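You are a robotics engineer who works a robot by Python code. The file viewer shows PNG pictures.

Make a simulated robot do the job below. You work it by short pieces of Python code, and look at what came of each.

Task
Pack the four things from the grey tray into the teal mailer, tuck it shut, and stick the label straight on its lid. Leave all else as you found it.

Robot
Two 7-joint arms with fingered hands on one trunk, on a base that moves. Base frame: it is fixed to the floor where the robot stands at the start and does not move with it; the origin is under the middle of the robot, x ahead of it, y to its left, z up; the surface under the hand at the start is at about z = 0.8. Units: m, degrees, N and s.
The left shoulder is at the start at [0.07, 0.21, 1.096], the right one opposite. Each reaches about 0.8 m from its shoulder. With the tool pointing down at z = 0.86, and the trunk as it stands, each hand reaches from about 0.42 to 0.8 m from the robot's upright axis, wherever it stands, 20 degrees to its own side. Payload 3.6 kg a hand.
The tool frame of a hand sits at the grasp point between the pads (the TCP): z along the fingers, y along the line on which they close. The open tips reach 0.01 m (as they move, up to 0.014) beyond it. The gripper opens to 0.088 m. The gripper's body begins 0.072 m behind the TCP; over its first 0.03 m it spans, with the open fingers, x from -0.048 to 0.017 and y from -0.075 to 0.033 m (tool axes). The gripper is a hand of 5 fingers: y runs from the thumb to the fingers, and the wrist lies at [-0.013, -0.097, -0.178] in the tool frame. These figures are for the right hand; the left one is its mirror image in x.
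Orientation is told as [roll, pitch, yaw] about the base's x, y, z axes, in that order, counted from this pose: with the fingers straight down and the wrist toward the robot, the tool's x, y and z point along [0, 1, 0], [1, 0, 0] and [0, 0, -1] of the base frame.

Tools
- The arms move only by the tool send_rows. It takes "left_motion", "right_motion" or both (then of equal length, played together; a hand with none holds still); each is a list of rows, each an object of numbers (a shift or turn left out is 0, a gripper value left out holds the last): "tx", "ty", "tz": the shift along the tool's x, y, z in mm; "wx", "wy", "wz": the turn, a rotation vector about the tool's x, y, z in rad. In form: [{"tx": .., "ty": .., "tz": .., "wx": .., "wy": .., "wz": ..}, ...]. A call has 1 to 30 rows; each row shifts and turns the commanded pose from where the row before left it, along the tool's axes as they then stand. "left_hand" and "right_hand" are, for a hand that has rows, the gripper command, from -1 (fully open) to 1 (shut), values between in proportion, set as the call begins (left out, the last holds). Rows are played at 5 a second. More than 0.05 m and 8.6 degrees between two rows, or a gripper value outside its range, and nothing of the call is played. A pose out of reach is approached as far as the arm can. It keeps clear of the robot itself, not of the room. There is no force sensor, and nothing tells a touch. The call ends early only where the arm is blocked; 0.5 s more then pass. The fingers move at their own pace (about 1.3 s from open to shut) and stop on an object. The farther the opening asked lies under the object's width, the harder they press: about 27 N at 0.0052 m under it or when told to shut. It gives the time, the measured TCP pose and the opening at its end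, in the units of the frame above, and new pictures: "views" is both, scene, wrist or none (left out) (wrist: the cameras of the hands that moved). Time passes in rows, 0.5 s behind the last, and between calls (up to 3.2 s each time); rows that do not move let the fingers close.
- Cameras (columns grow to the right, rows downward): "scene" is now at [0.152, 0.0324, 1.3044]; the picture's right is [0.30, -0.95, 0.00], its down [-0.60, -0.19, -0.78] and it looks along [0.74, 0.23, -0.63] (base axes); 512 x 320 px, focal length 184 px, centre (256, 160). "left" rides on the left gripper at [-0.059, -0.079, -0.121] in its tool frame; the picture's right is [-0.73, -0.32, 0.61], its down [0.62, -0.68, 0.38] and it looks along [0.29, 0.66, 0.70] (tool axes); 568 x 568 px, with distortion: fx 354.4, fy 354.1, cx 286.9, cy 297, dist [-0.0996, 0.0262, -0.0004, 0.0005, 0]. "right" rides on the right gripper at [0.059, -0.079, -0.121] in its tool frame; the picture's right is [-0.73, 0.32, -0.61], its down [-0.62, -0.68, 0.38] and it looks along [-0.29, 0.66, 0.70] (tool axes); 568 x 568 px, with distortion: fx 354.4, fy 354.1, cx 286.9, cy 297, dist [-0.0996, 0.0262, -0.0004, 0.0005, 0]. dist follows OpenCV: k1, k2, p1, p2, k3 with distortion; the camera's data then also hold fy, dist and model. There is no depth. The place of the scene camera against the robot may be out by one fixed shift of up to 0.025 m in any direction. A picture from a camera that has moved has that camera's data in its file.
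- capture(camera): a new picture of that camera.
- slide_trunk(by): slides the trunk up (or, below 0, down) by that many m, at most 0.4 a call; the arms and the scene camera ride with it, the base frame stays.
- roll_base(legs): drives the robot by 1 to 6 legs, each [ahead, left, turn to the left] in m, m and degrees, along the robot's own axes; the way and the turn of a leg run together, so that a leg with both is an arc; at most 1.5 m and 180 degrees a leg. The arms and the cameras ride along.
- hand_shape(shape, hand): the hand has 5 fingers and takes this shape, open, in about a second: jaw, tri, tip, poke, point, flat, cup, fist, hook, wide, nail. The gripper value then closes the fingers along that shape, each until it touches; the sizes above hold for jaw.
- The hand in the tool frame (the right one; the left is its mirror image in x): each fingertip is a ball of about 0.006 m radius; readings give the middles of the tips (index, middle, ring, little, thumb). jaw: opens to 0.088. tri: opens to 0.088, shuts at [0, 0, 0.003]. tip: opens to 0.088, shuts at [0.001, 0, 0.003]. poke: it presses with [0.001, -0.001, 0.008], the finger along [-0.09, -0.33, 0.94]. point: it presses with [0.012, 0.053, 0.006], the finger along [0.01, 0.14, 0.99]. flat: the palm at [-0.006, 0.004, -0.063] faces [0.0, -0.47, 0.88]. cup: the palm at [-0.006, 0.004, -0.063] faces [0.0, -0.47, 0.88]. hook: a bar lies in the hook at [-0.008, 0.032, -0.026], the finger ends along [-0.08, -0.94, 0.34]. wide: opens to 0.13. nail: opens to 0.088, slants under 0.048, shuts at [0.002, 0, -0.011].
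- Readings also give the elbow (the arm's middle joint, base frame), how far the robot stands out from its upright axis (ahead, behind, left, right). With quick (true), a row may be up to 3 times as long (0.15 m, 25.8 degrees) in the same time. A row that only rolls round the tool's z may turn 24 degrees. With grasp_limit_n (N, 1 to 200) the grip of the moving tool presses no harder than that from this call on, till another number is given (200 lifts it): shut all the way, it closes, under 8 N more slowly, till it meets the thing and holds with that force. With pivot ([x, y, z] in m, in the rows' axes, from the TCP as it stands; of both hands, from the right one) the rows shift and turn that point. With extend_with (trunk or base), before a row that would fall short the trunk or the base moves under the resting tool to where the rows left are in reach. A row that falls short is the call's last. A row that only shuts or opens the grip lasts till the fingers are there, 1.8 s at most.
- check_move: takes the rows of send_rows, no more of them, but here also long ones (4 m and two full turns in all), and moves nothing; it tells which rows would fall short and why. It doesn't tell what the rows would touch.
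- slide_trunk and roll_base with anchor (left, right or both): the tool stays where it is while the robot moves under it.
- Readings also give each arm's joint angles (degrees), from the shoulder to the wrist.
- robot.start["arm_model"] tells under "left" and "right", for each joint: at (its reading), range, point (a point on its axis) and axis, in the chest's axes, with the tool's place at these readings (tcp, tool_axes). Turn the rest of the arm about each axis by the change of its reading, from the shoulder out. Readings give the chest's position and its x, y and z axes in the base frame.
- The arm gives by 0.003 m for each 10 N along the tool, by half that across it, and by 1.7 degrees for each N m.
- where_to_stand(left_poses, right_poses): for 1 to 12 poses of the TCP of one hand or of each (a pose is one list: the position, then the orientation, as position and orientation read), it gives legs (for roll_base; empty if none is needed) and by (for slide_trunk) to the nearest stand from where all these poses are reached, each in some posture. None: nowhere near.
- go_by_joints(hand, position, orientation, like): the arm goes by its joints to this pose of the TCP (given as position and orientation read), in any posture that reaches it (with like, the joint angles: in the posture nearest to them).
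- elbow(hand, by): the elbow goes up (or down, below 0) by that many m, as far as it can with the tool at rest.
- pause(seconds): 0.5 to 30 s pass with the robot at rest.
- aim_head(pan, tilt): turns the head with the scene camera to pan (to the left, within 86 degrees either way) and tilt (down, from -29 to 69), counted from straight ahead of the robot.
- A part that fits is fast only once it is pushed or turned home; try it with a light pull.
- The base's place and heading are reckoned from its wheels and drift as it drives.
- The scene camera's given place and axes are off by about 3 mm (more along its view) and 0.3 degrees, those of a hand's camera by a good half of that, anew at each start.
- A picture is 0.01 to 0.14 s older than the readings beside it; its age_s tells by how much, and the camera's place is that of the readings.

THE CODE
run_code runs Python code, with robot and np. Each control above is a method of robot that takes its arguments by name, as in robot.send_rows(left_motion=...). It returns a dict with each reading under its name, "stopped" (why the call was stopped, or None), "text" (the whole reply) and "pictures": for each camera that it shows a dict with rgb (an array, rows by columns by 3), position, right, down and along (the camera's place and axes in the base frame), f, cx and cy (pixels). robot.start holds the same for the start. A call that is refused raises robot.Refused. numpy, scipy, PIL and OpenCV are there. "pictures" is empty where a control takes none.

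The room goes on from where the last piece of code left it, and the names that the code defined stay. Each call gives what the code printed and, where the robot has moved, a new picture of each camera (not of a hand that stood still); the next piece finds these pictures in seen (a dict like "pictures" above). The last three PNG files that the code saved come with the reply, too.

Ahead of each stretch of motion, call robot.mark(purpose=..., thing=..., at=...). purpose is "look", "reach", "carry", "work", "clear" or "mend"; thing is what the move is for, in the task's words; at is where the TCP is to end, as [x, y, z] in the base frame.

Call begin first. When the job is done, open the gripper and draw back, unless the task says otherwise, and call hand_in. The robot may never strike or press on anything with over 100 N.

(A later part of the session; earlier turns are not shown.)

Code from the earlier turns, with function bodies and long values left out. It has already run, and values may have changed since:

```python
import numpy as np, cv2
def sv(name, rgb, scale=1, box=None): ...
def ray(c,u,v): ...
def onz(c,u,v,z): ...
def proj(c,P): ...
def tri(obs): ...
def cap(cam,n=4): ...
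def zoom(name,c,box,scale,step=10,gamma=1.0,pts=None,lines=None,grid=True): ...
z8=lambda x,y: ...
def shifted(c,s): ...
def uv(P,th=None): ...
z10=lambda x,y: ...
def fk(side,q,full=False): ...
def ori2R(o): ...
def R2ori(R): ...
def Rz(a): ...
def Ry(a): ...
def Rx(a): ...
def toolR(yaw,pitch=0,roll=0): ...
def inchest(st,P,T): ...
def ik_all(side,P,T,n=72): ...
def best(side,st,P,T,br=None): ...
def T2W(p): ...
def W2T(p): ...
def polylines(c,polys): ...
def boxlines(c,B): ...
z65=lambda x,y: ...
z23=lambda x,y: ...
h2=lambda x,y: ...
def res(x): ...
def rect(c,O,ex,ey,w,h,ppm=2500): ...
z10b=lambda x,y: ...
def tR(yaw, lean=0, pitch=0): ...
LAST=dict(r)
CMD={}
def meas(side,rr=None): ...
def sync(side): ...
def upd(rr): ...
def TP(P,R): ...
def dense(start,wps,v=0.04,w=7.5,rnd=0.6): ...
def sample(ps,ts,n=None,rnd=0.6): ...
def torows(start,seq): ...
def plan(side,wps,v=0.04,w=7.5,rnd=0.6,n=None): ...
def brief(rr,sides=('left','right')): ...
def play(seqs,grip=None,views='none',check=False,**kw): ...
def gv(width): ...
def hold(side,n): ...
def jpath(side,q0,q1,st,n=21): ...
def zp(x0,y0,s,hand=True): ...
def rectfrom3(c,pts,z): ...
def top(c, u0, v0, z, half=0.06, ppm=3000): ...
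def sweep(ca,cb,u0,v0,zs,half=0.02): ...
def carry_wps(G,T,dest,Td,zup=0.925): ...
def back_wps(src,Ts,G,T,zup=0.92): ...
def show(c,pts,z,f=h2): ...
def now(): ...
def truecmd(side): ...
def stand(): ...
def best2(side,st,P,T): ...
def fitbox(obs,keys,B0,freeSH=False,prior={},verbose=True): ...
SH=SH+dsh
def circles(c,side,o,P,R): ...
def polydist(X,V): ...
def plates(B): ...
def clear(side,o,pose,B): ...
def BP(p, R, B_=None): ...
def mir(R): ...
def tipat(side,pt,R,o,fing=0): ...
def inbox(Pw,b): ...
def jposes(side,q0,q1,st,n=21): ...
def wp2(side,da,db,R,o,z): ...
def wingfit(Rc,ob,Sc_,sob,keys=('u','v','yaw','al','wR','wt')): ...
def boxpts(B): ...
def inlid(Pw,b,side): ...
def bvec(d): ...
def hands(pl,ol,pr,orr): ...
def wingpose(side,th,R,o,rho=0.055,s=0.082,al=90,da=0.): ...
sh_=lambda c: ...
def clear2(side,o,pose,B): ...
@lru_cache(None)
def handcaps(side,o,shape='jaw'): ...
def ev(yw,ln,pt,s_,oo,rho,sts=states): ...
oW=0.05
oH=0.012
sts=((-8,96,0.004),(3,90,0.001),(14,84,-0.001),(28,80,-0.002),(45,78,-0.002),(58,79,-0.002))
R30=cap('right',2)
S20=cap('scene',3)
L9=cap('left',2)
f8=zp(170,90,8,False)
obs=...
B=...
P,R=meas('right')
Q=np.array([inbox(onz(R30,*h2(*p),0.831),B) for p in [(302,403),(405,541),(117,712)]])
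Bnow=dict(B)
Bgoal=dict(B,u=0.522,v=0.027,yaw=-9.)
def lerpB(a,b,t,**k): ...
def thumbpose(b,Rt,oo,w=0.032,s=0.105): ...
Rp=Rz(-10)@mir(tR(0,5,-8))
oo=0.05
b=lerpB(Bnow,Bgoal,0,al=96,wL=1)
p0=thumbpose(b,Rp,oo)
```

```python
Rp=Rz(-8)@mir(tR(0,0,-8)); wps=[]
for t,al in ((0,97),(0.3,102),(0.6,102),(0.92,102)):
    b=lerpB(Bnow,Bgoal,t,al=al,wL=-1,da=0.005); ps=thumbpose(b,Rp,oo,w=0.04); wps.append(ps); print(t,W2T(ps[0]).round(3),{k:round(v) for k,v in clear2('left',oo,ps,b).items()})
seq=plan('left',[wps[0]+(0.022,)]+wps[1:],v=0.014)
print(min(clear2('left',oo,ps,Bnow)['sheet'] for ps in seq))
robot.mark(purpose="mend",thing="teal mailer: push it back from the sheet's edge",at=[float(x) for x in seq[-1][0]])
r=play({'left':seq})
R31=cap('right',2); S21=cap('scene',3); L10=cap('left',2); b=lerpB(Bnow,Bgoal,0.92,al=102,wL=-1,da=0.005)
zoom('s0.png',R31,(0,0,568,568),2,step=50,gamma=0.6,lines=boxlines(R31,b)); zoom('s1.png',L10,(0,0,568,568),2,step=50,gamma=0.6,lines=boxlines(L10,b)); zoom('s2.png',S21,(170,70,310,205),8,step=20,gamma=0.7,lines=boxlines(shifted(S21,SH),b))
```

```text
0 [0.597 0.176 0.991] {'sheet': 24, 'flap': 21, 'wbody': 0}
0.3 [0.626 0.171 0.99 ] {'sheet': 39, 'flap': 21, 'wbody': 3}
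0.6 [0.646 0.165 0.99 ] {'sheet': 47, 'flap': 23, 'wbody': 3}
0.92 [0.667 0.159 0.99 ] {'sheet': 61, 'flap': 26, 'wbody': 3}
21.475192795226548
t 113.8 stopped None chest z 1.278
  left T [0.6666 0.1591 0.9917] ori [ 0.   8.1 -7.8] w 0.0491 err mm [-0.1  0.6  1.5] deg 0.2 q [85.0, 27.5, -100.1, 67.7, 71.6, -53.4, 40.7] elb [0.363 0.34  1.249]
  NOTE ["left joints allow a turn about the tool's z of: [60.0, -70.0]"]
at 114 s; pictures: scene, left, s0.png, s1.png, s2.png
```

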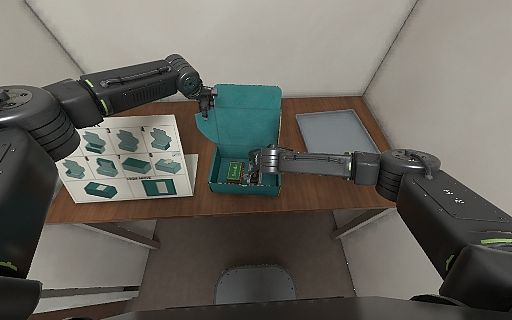

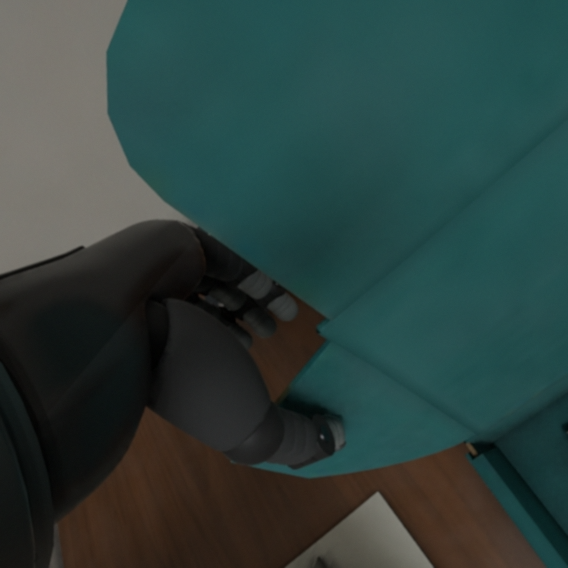

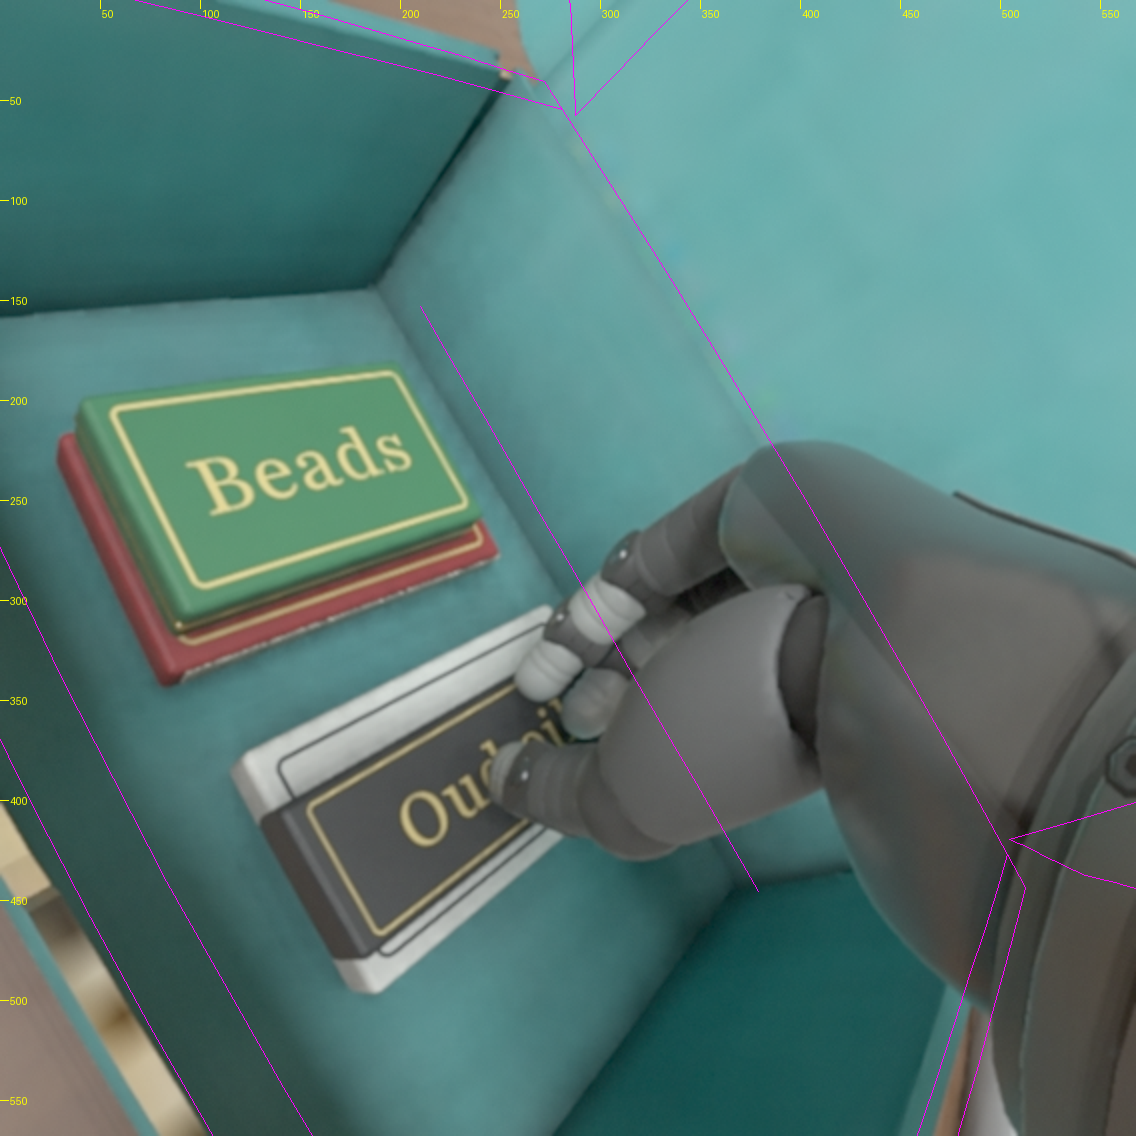

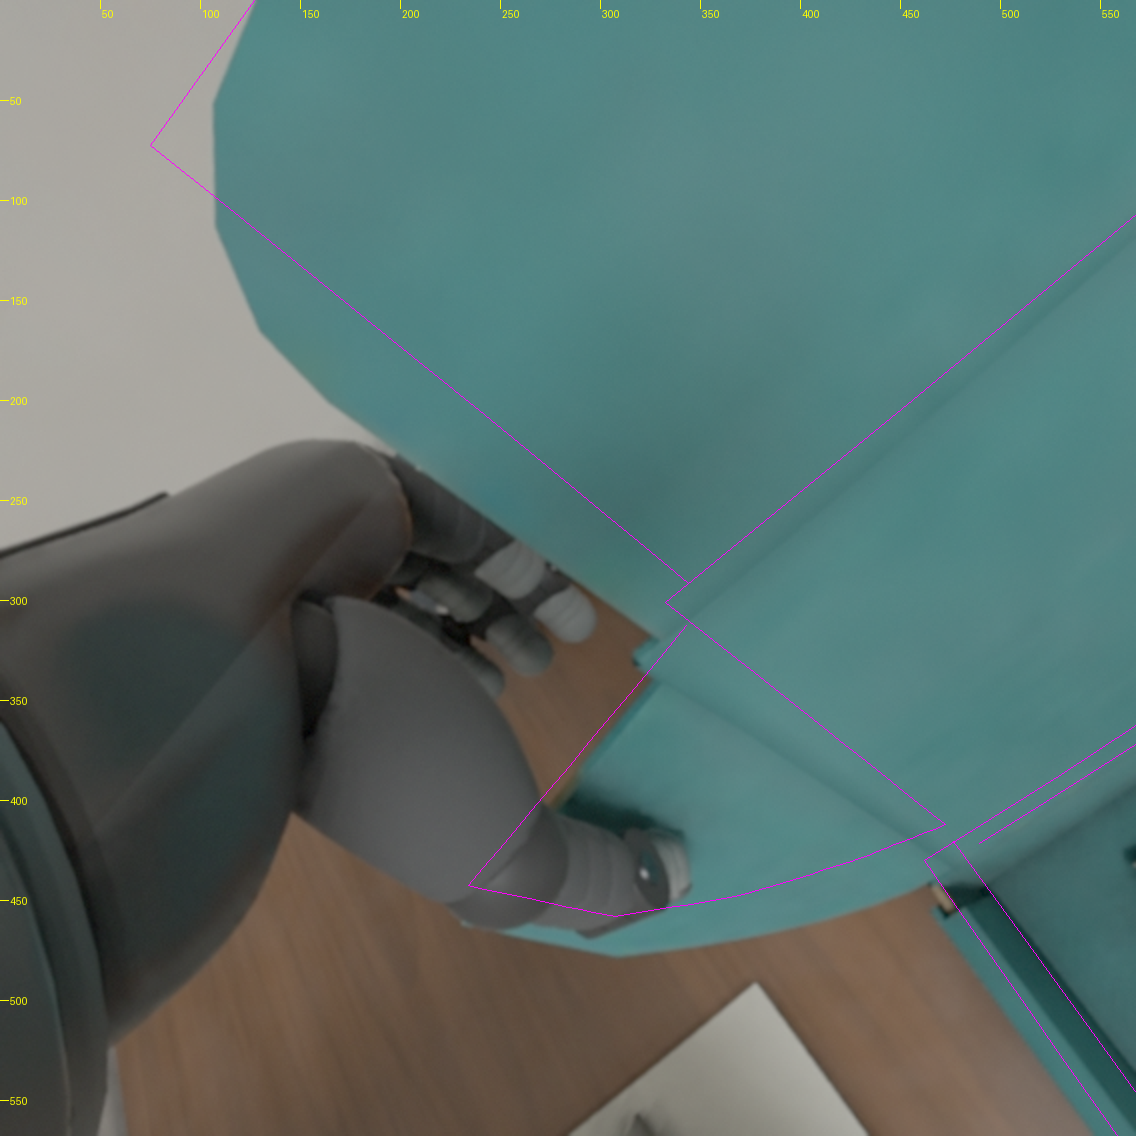

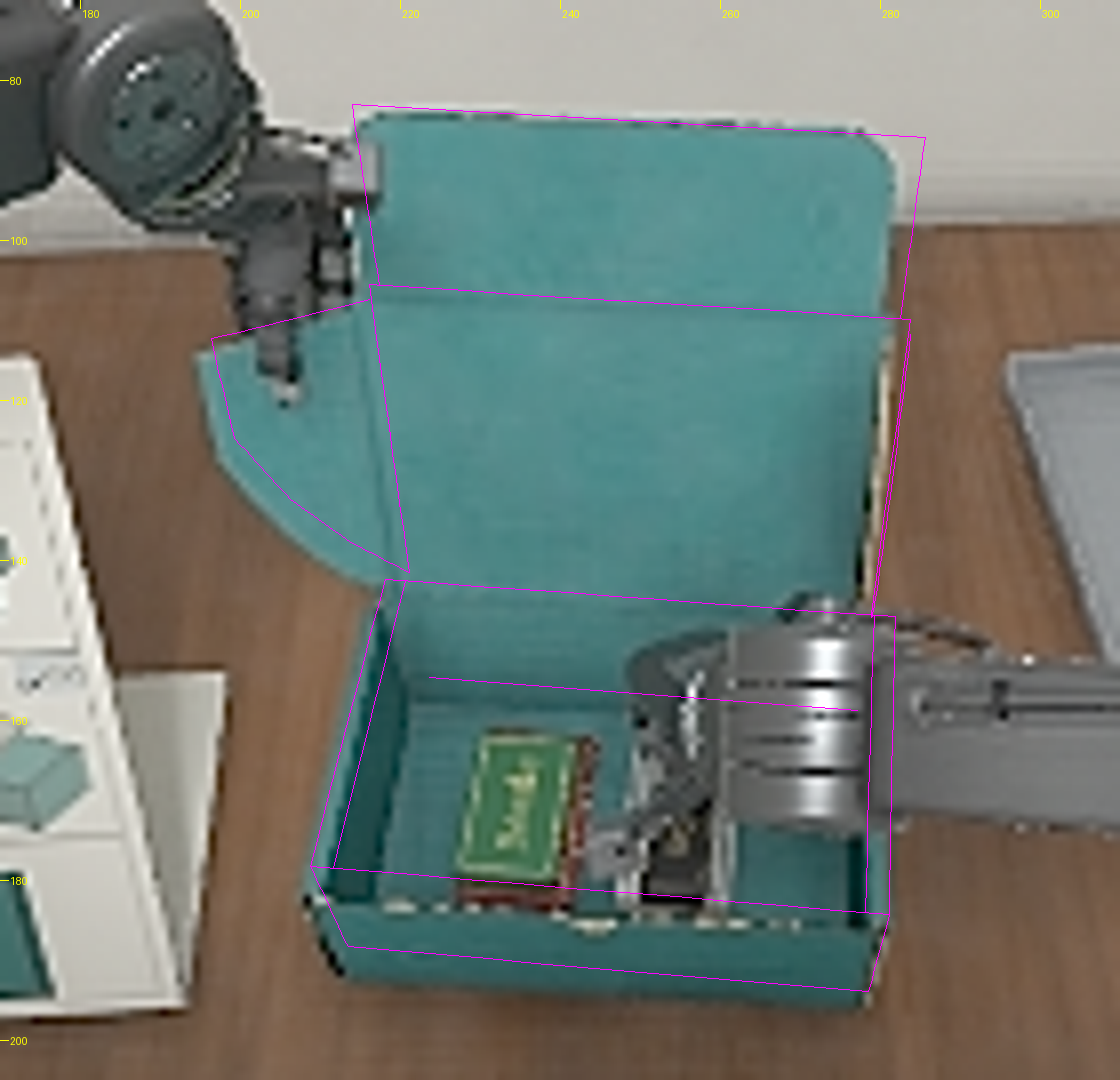

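```python
f8=zp(170,70,8,False)
obs=[(L10,{'lidL':h2(633,660),'rootL':h2(653,678),'TBL':h2(933,912),'frL':h2(657,638),('frL','frR'):[h2(900,440),h2(1120,250)],('frL','ftL'):[h2(340,408)],('TBL','TFL'):[h2(1090,1130)],'kneeL':h2(617,957),'tipL':h2(461,926)}),
(R31,{'flL':h2(376,287),'flR':h2(742,884),'IBL':h2(500,72)}),
(S21,{'tipL':f8(195,355),'TFL':f8(305,898),'TFR':f8(888,932),'BFL':f8(343,980),'BFR':f8(865,1008),'lidR':f8(895,322),('ftL','ftR'):[f8(420,115),f8(820,130)]})]
B,_=fitbox(obs,['u','v','yaw','al','da','wL','fl'],dict(B,u=0.508,v=0.03,yaw=-7,al=102,wL=0,da=0.005,fl=0),prior=dict(fl=(0,2)))
sync('left'); P,R=meas('right'); print(inbox(P,B))
CMD['right']=(P+[0,0,-0.001],R)
seqR=plan('right',[(P+[0,0,-0.0075],R)],v=0.005,rnd=0.3)
RLw=mir(tR(0,7,-20))
tgt=wingpose('left',-15,RLw,oW,0.058,0.088,96,0.004)
seqL=plan('left',[tgt],v=0.015,w=5)
for th,al,da in sts: print(th,{k:round(v) for k,v in clear2('left',oW,wingpose('left',th,RLw,oW,0.056,0.088,al,da),dict(B,wL=max(1,th+9),al=al,da=da,fl=0)).items()})
print([round(clear2('left',oW,ps,dict(B,al=97,wL=1))['flap']) for ps in seqL])
seqR=seqR+[seqR[-1]]*(len(seqL)-len(seqR))
robot.mark(purpose="mend",thing="teal mailer: hold it down firmly; left finger behind the left wing",at=[float(x) for x in tgt[0]])
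r=play({'left':seqL,'right':seqR}); print(truecmd('right'))
R32=cap('right',2); S22=cap('scene',3); L11=cap('left',2); b=dict(B,al=96,wL=1,da=0.004)
zoom('s0.png',R32,(0,0,568,568),1.6,step=50,gamma=0.6,lines=boxlines(R32,b)); zoom('s1.png',L11,(0,0,568,568),1.6,step=50,gamma=0.6,lines=boxlines(L11,b)); zoom('s2.png',S22,(170,70,310,205),7,step=20,gamma=0.7,lines=boxlines(shifted(S22,SH),b))
```

```text
{'u': 0.5097, 'v': 0.033, 'yaw': -6.1441, 'al': 106.3361, 'da': 0.0053, 'wL': -3.5234, 'fl': 0.7073} [] res [ 0.9 -0.1  1.8  1.1  0.4  1.9  0.4  0.8  0.9  1.  -0.  -0.8 -1.6  1.1
 -0.6 -0.4  0.5  1.  -0.9  0.5  3.5  1.7 -0.5 -0.6 -1.  -0.2 -0.6 -0.5
 -0.8 -0.7 -0.2 -0.5 -0.9 -0.8  0.6  0.6  0.4]
[ 0.0147 -0.0312  0.8433]
-8 {'sheet': 32, 'flap': 34, 'wbody': 13}
3 {'sheet': 15, 'flap': 34, 'wbody': 15}
14 {'sheet': 2, 'flap': 31, 'wbody': 17}
28 {'sheet': 3, 'flap': 26, 'wbody': 15}
45 {'sheet': 9, 'flap': 18, 'wbody': 8}
58 {'sheet': 20, 'flap': 15, 'wbody': 1}
[17, 19, 23, 26, 29, 33, 35, 35]
t 116.8 stopped None chest z 1.2784
  left T [0.6068 0.1948 0.9855] ori [ 7.2 19.8 -6.1] w 0.0494 err mm [ 0.6 -0.4 -1.4] deg 0.3 q [86.9, 32.1, -102.3, 76.4, 74.1, -66.4, 40.2] elb [0.353 0.363 1.258]
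  right T [0.5215 0.0008 0.8439] ori [ 0.4  0.  19.6] w 0.0132 err mm [0.5 0.4 8.1] deg 0.1 q [56.6, 24.9, -93.7, 90.2, 23.2, -53.8, 68.0] elb [ 0.321 -0.297  1.116]
  NOTE ["left joints allow a turn about the tool's z of: [70.0, -60.0]", "right joints allow a turn about the tool's z of: [110.0, -40.0]"]
[ 0.2698 -0.5435 -0.5115]
at 117 s; pictures: scene, left, s0.png, s1.png, s2.png
```

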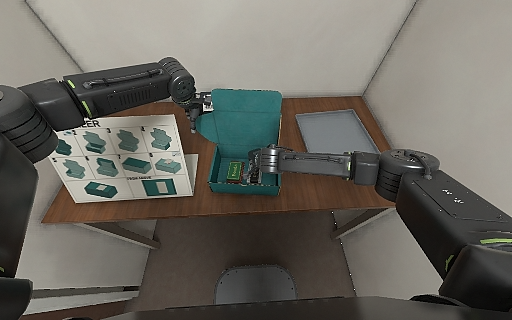

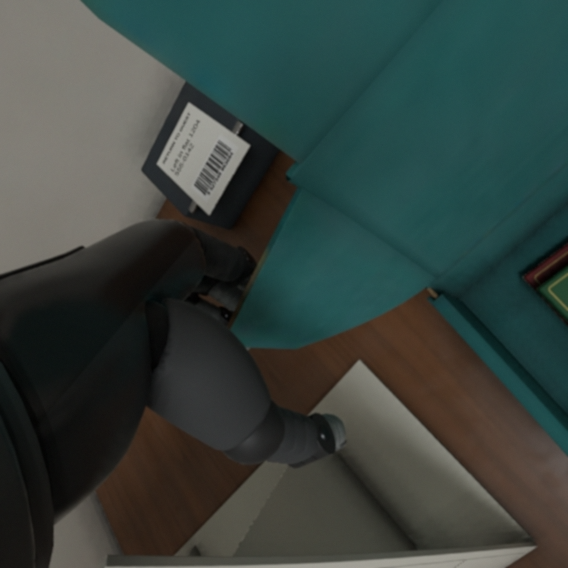

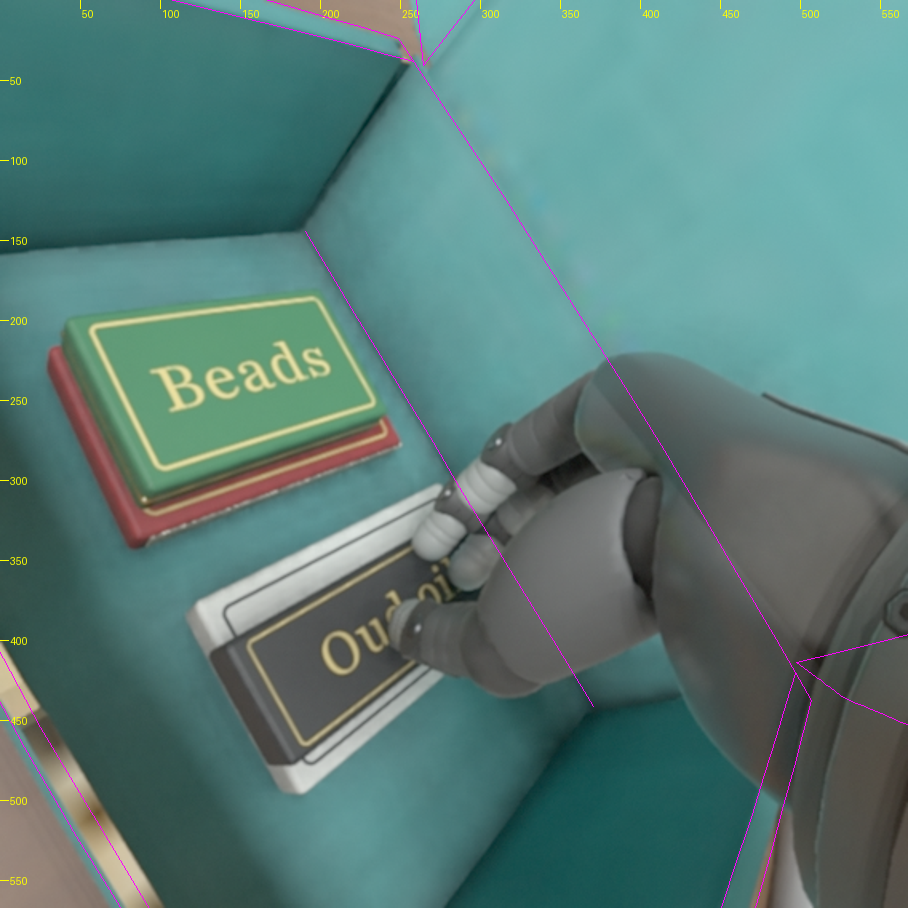

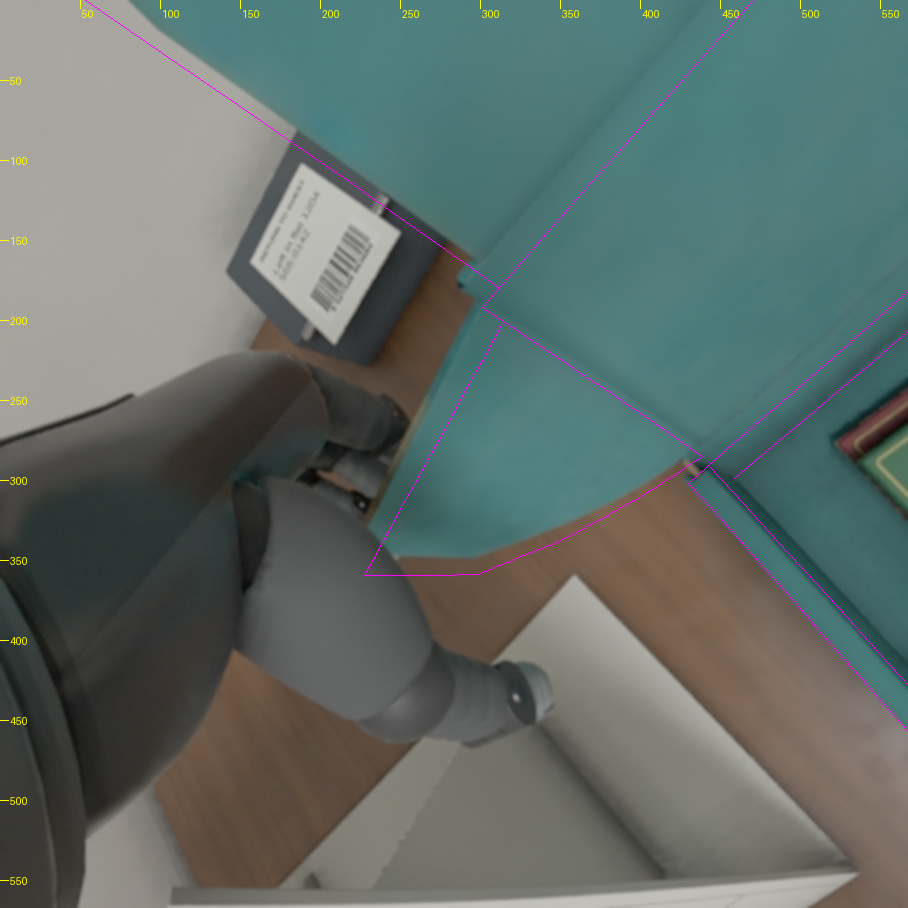

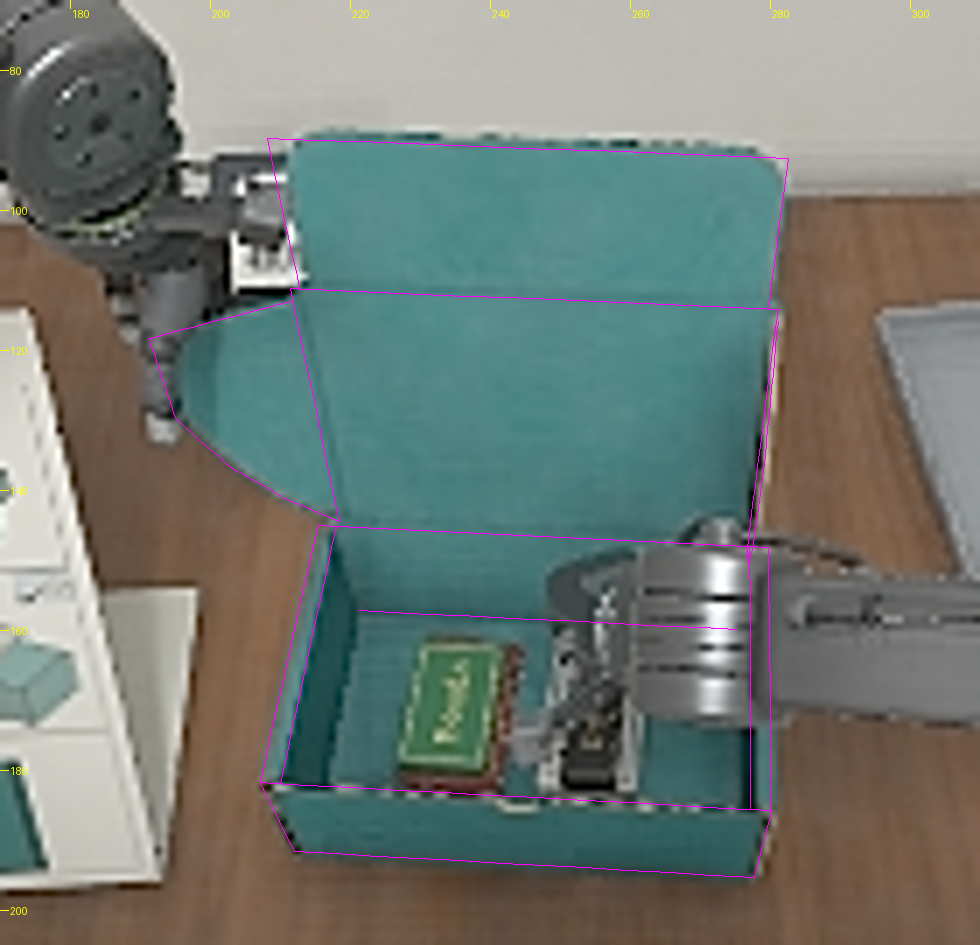

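```python
B.update(al=98,wL=1,fl=0,da=0.004)
for ln,pt,rho in ((7,-20,0.048),(10,-20,0.049),(10,-25,0.05),(12,-15,0.05),(12,-22,0.051)):
    R_=mir(tR(0,ln,pt)); print(ln,pt,rho)
    for th,al,da in ((-8,96,0.004),(3,88,0.001),(14,81,-0.001),(28,77,-0.002),(45,76,-0.002),(58,78,-0.002)):
        ps=wingpose('left',th,R_,oW,rho,0.088,al,da); print('   ',th,{k:round(v) for k,v in clear2('left',oW,ps,dict(B,wL=max(1,th+10),al=al,da=da)).items()},end='')
    print(' | box left',hands(ps,oW,meas('right'),oH))
```

```text
7 -20 0.048
    -8 {'sheet': 35, 'flap': 27, 'wbody': 11}    3 {'sheet': 18, 'flap': 27, 'wbody': 16}    14 {'sheet': 8, 'flap': 25, 'wbody': 17}    28 {'sheet': 9, 'flap': 19, 'wbody': 14}    45 {'sheet': 15, 'flap': 11, 'wbody': 6}    58 {'sheet': 23, 'flap': 6, 'wbody': 1} | box left 111
10 -20 0.049
    -8 {'sheet': 38, 'flap': 24, 'wbody': 11}    3 {'sheet': 22, 'flap': 24, 'wbody': 15}    14 {'sheet': 12, 'flap': 22, 'wbody': 16}    28 {'sheet': 12, 'flap': 17, 'wbody': 12}    45 {'sheet': 18, 'flap': 8, 'wbody': 4}    58 {'sheet': 27, 'flap': 5, 'wbody': -2} | box left 104
10 -25 0.05
    -8 {'sheet': 38, 'flap': 24, 'wbody': 15}    3 {'sheet': 27, 'flap': 22, 'wbody': 18}    14 {'sheet': 13, 'flap': 18, 'wbody': 18}    28 {'sheet': 14, 'flap': 14, 'wbody': 14}    45 {'sheet': 18, 'flap': 8, 'wbody': 5}    58 {'sheet': 26, 'flap': 2, 'wbody': -3} | box left 109
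12 -15 0.05
    -8 {'sheet': 33, 'flap': 21, 'wbody': 7}    3 {'sheet': 18, 'flap': 21, 'wbody': 10}    14 {'sheet': 13, 'flap': 20, 'wbody': 12}    28 {'sheet': 12, 'flap': 15, 'wbody': 8}    45 {'sheet': 21, 'flap': 9, 'wbody': 2}    58 {'sheet': 26, 'flap': 9, 'wbody': -5} | box left 95
12 -22 0.051
    -8 {'sheet': 37, 'flap': 22, 'wbody': 13}    3 {'sheet': 25, 'flap': 22, 'wbody': 15}    14 {'sheet': 14, 'flap': 18, 'wbody': 16}    28 {'sheet': 13, 'flap': 14, 'wbody': 11}    45 {'sheet': 20, 'flap': 7, 'wbody': 2}    58 {'sheet': 27, 'flap': 4, 'wbody': -4} | box left 102
at 117 s; pictures: none, as the robot has not moved
```

```python
tab=((-10,97,0.004,9,-20,0.053),(3,88,0.001,10,-20,0.049),(14,81,-0.001,10,-20,0.049),(28,77,-0.002,9,-18,0.050),(43,76,-0.002,6,-13,0.053))
arc=[wingpose('left',th,mir(tR(0,ln,pt)),oW,rho,0.088,al,da) for th,al,da,ln,pt,rho in tab]
for ps,(th,al,da,*_) in zip(arc,tab): print(th,{k:round(v) for k,v in clear2('left',oW,ps,dict(B,wL=max(1,th+10),al=al,da=da)).items()})
robot.mark(purpose="work",thing="left wing: fold inward, mailer held down by the right hand",at=[float(x) for x in wingpose('left',130,mir(tR(10)),oW,0.06,0.085,97,0.004)[0]])
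r=play({'left':plan('left',arc,v=0.014,w=5,rnd=0.4)}); brief(r,['right'])
R33=cap('right',2); S23=cap('scene',3); L12=cap('left',2); b=dict(B,al=76,da=-0.002,wL=53)
zoom('s0.png',R33,(0,0,568,568),1.6,step=50,gamma=0.6,lines=boxlines(R33,b)); zoom('s1.png',L12,(0,0,568,568),2,step=50,gamma=0.6,lines=boxlines(L12,b)); zoom('s2.png',S23,(170,70,310,205),7,step=20,gamma=0.7,lines=boxlines(shifted(S23,SH),b))
```

```text
-10 {'sheet': 37, 'flap': 29, 'wbody': 13}
3 {'sheet': 22, 'flap': 24, 'wbody': 15}
14 {'sheet': 12, 'flap': 22, 'wbody': 16}
28 {'sheet': 9, 'flap': 18, 'wbody': 12}
43 {'sheet': 10, 'flap': 20, 'wbody': 7}
t 119.2 stopped None chest z 1.2809
  left T [0.5167 0.1873 0.9725] ori [ 6.  12.8 -6.1] w 0.0494 err mm [-0.2 -0.3 -1.5] deg 0.2 q [86.1, 45.2, -105.8, 107.8, 56.0, -66.4, 64.3] elb [0.314 0.423 1.258]
  NOTE ["left joints allow a turn about the tool's z of: [110.0, -80.0]"]
t 119.2 stopped None chest z 1.2809
  right T [0.5222 0.0008 0.8422] ori [ 0.5 -0.3 19.6] w 0.0103 err mm [1.2 0.4 6.4] deg 0.3 q [56.3, 24.8, -93.7, 90.0, 22.5, -53.5, 68.4] elb [ 0.321 -0.297  1.118]
at 119 s; pictures: scene, right, left, s0.png, s1.png, s2.png
```

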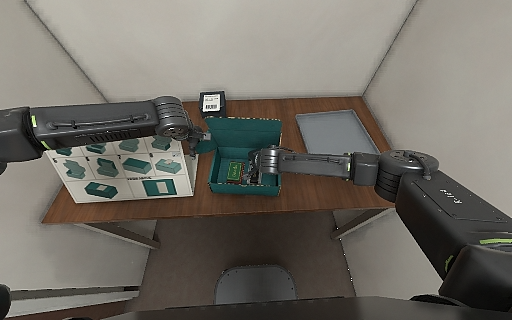

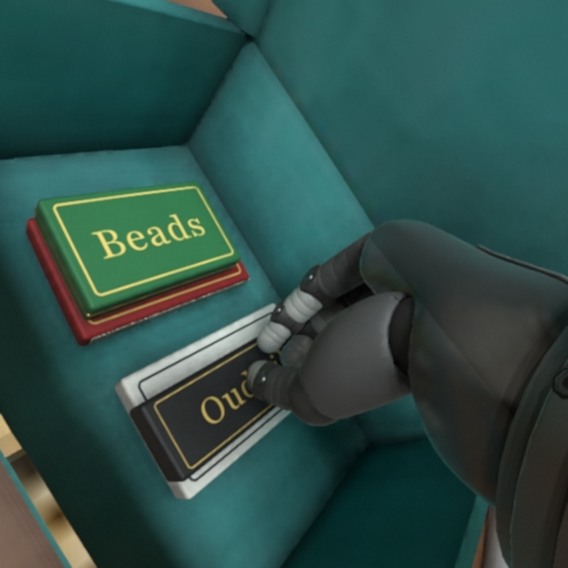

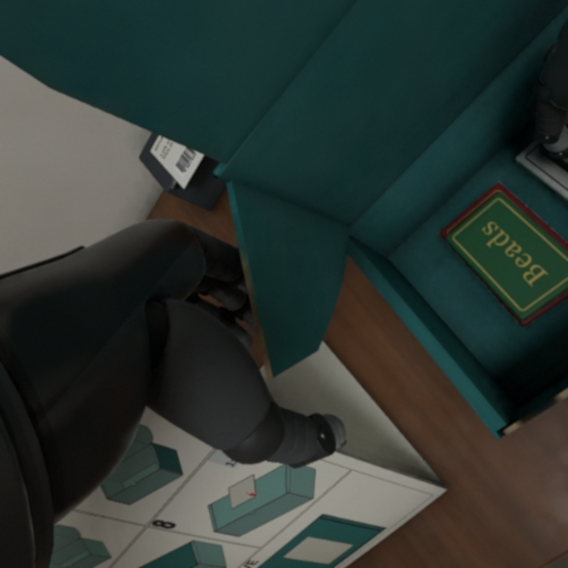

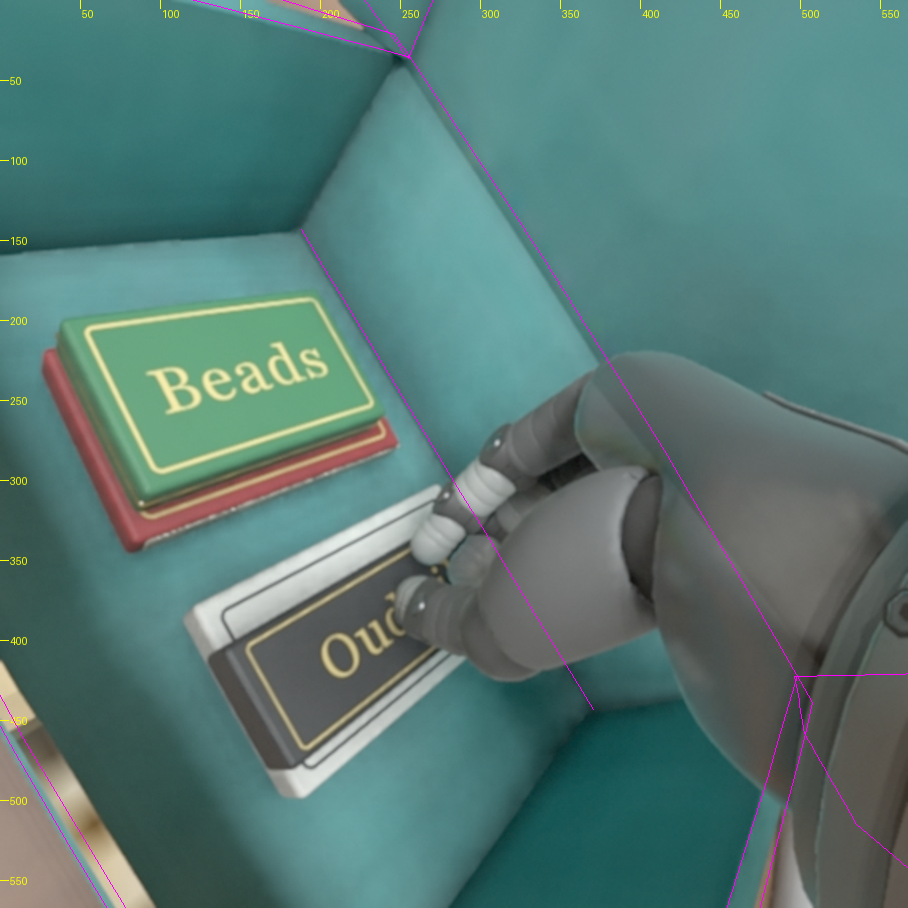

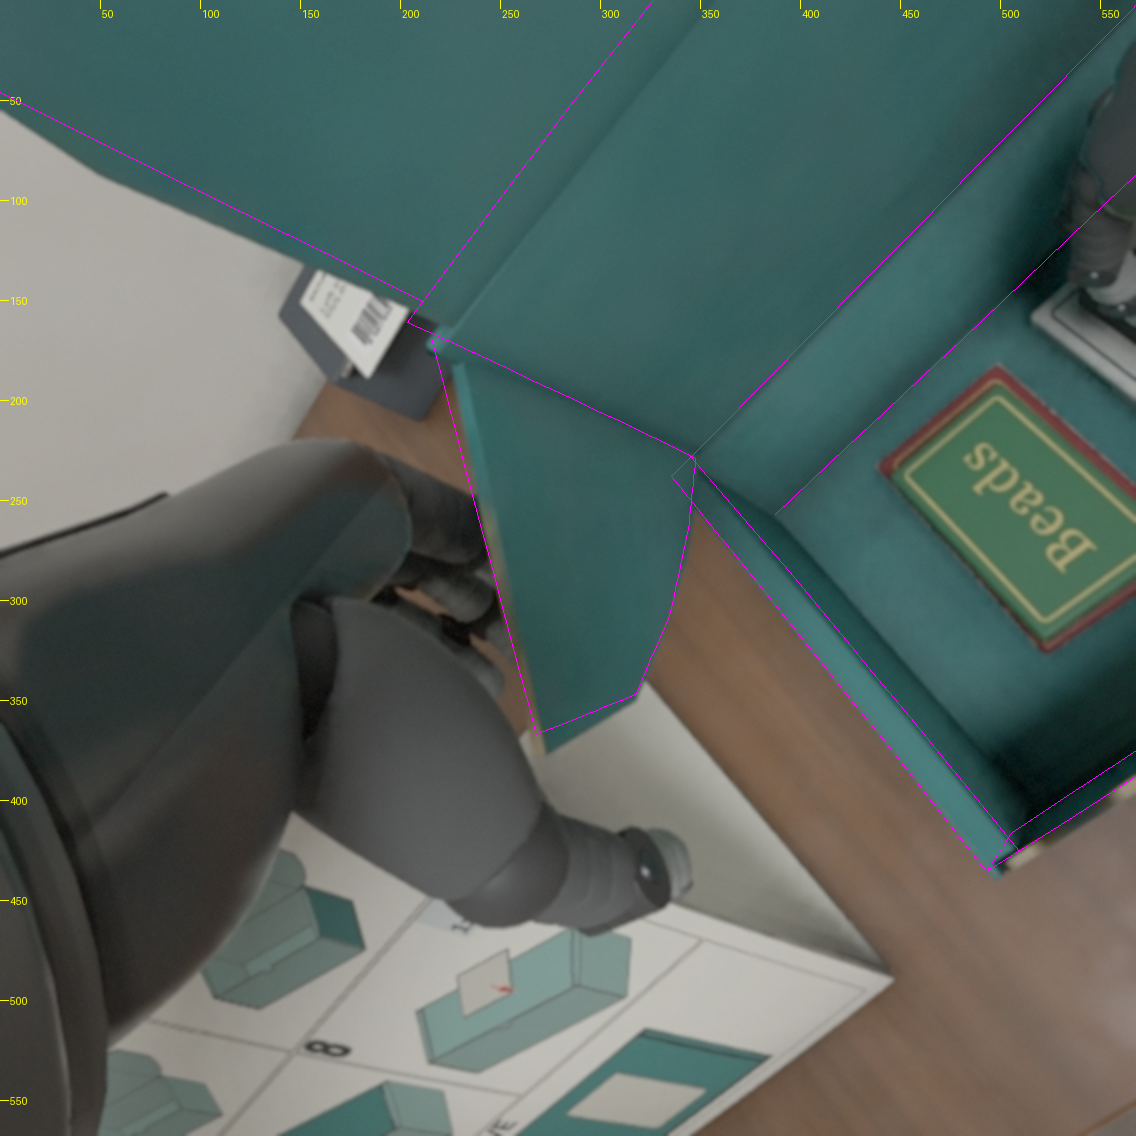

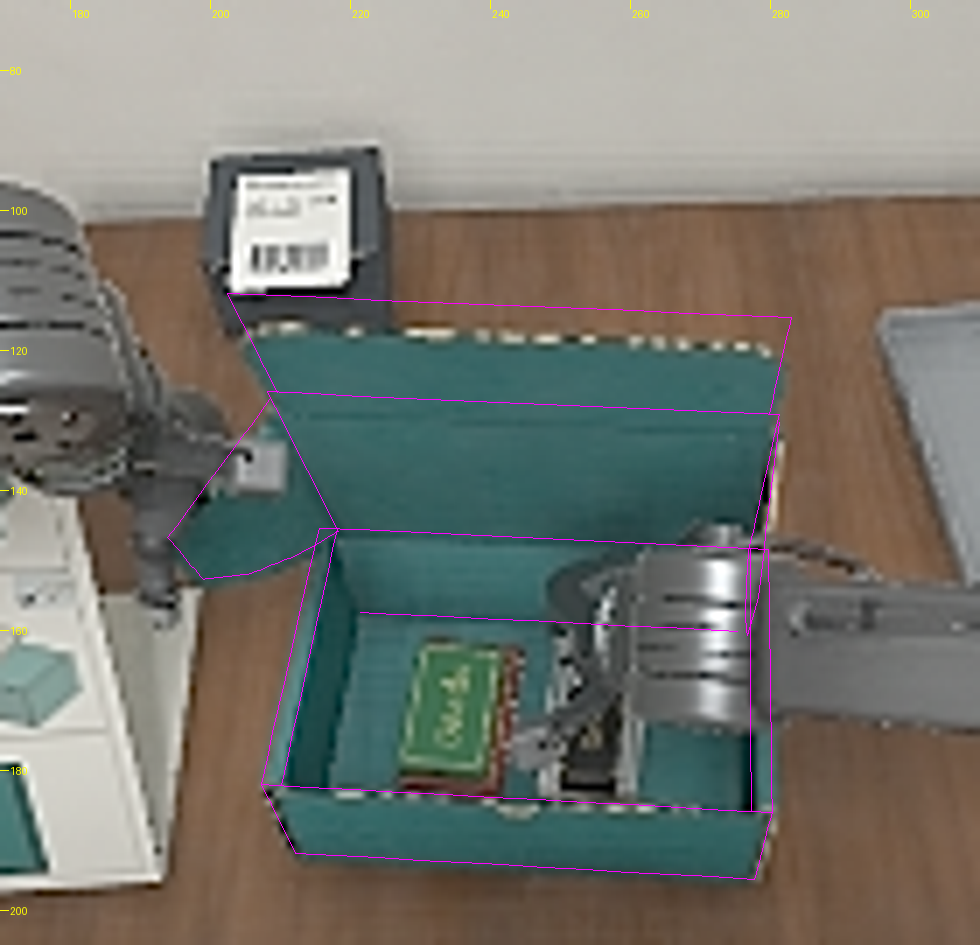

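```python
tab=((58,76,-0.002,6,3,-8,0.055),(75,81,-0.001,12,0,-3,0.056),(92,87,0.001,17,0,0,0.057),(108,93,0.003,20,0,0,0.058),(122,97,0.004,21,0,0,0.059),(133,98,0.004,21,0,0,0.060))
arc=[wingpose('left',th,mir(tR(yw,ln,pt)),oW,rho,0.086,al,da) for th,al,da,yw,ln,pt,rho in tab]
for ps,(th,al,da,*_) in zip(arc,tab): print(th,{k:round(v) for k,v in clear2('left',oW,ps,dict(B,wL=th+9,al=al,da=da)).items()},hands(ps,oW,meas('right'),oH),best2('left',stand(),W2T(ps[0]),Rz(-13.5)@ps[1])[2].round())
seq=plan('left',arc,v=0.015,w=5,rnd=0.4); play({'left':seq},check=True)
r=play({'left':seq}); brief(r,['right'])
R34=cap('right',2); S24=cap('scene',3); L13=cap('left',2); b=dict(B,al=98,da=0.004,wL=141)
zoom('s1.png',L13,(0,0,568,568),2,step=50,gamma=0.6,lines=boxlines(L13,b)); zoom('s2.png',S24,(170,70,310,205),7,step=20,gamma=0.7,lines=boxlines(shifted(S24,SH),b))
```

```text
58 {'sheet': 17, 'flap': 25, 'wbody': 2} 121 27.0
75 {'sheet': 28, 'flap': 30, 'wbody': -3} 126 29.0
92 {'sheet': 42, 'flap': 35, 'wbody': -7} 119 30.0
108 {'sheet': 57, 'flap': 31, 'wbody': -7} 107 33.0
122 {'sheet': 69, 'flap': 24, 'wbody': -5} 98 36.0
133 {'sheet': 78, 'flap': 18, 'wbody': -3} 91 36.0
{'left': 10} every row is in reach
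left fingertips at the last pose, as now bent (base frame): [[0.528, 0.226, 0.977], [0.533, 0.24, 0.978], [0.536, 0.253, 0.981], [0.541, 0.266, 0.991], [0.47, 0.246, 0.979]]
t 122.0 stopped None chest z 1.273
  left T [0.5419 0.1167 0.9799] ori [ -0.   -0.1 -27.2] w 0.0497 err mm [-0.6  0.9 -1.4] deg 0.1 q [85.9, 42.4, -106.0, 106.8, 50.2, -46.9, 55.0] elb [0.321 0.41  1.246]
  NOTE ["left joints allow a turn about the tool's z of: [20.0, -120.0]"]
t 122.0 stopped None chest z 1.273
  right T [0.5201 0.0018 0.8431] ori [ 0.4 -0.1 19.6] w 0.0118 err mm [-0.9  1.4  7.3] deg 0.1 q [57.2, 25.2, -93.5, 91.1, 23.6, -54.5, 67.9] elb [ 0.325 -0.3    1.113]
at 122 s; pictures: scene, left, s1.png, s2.png
```

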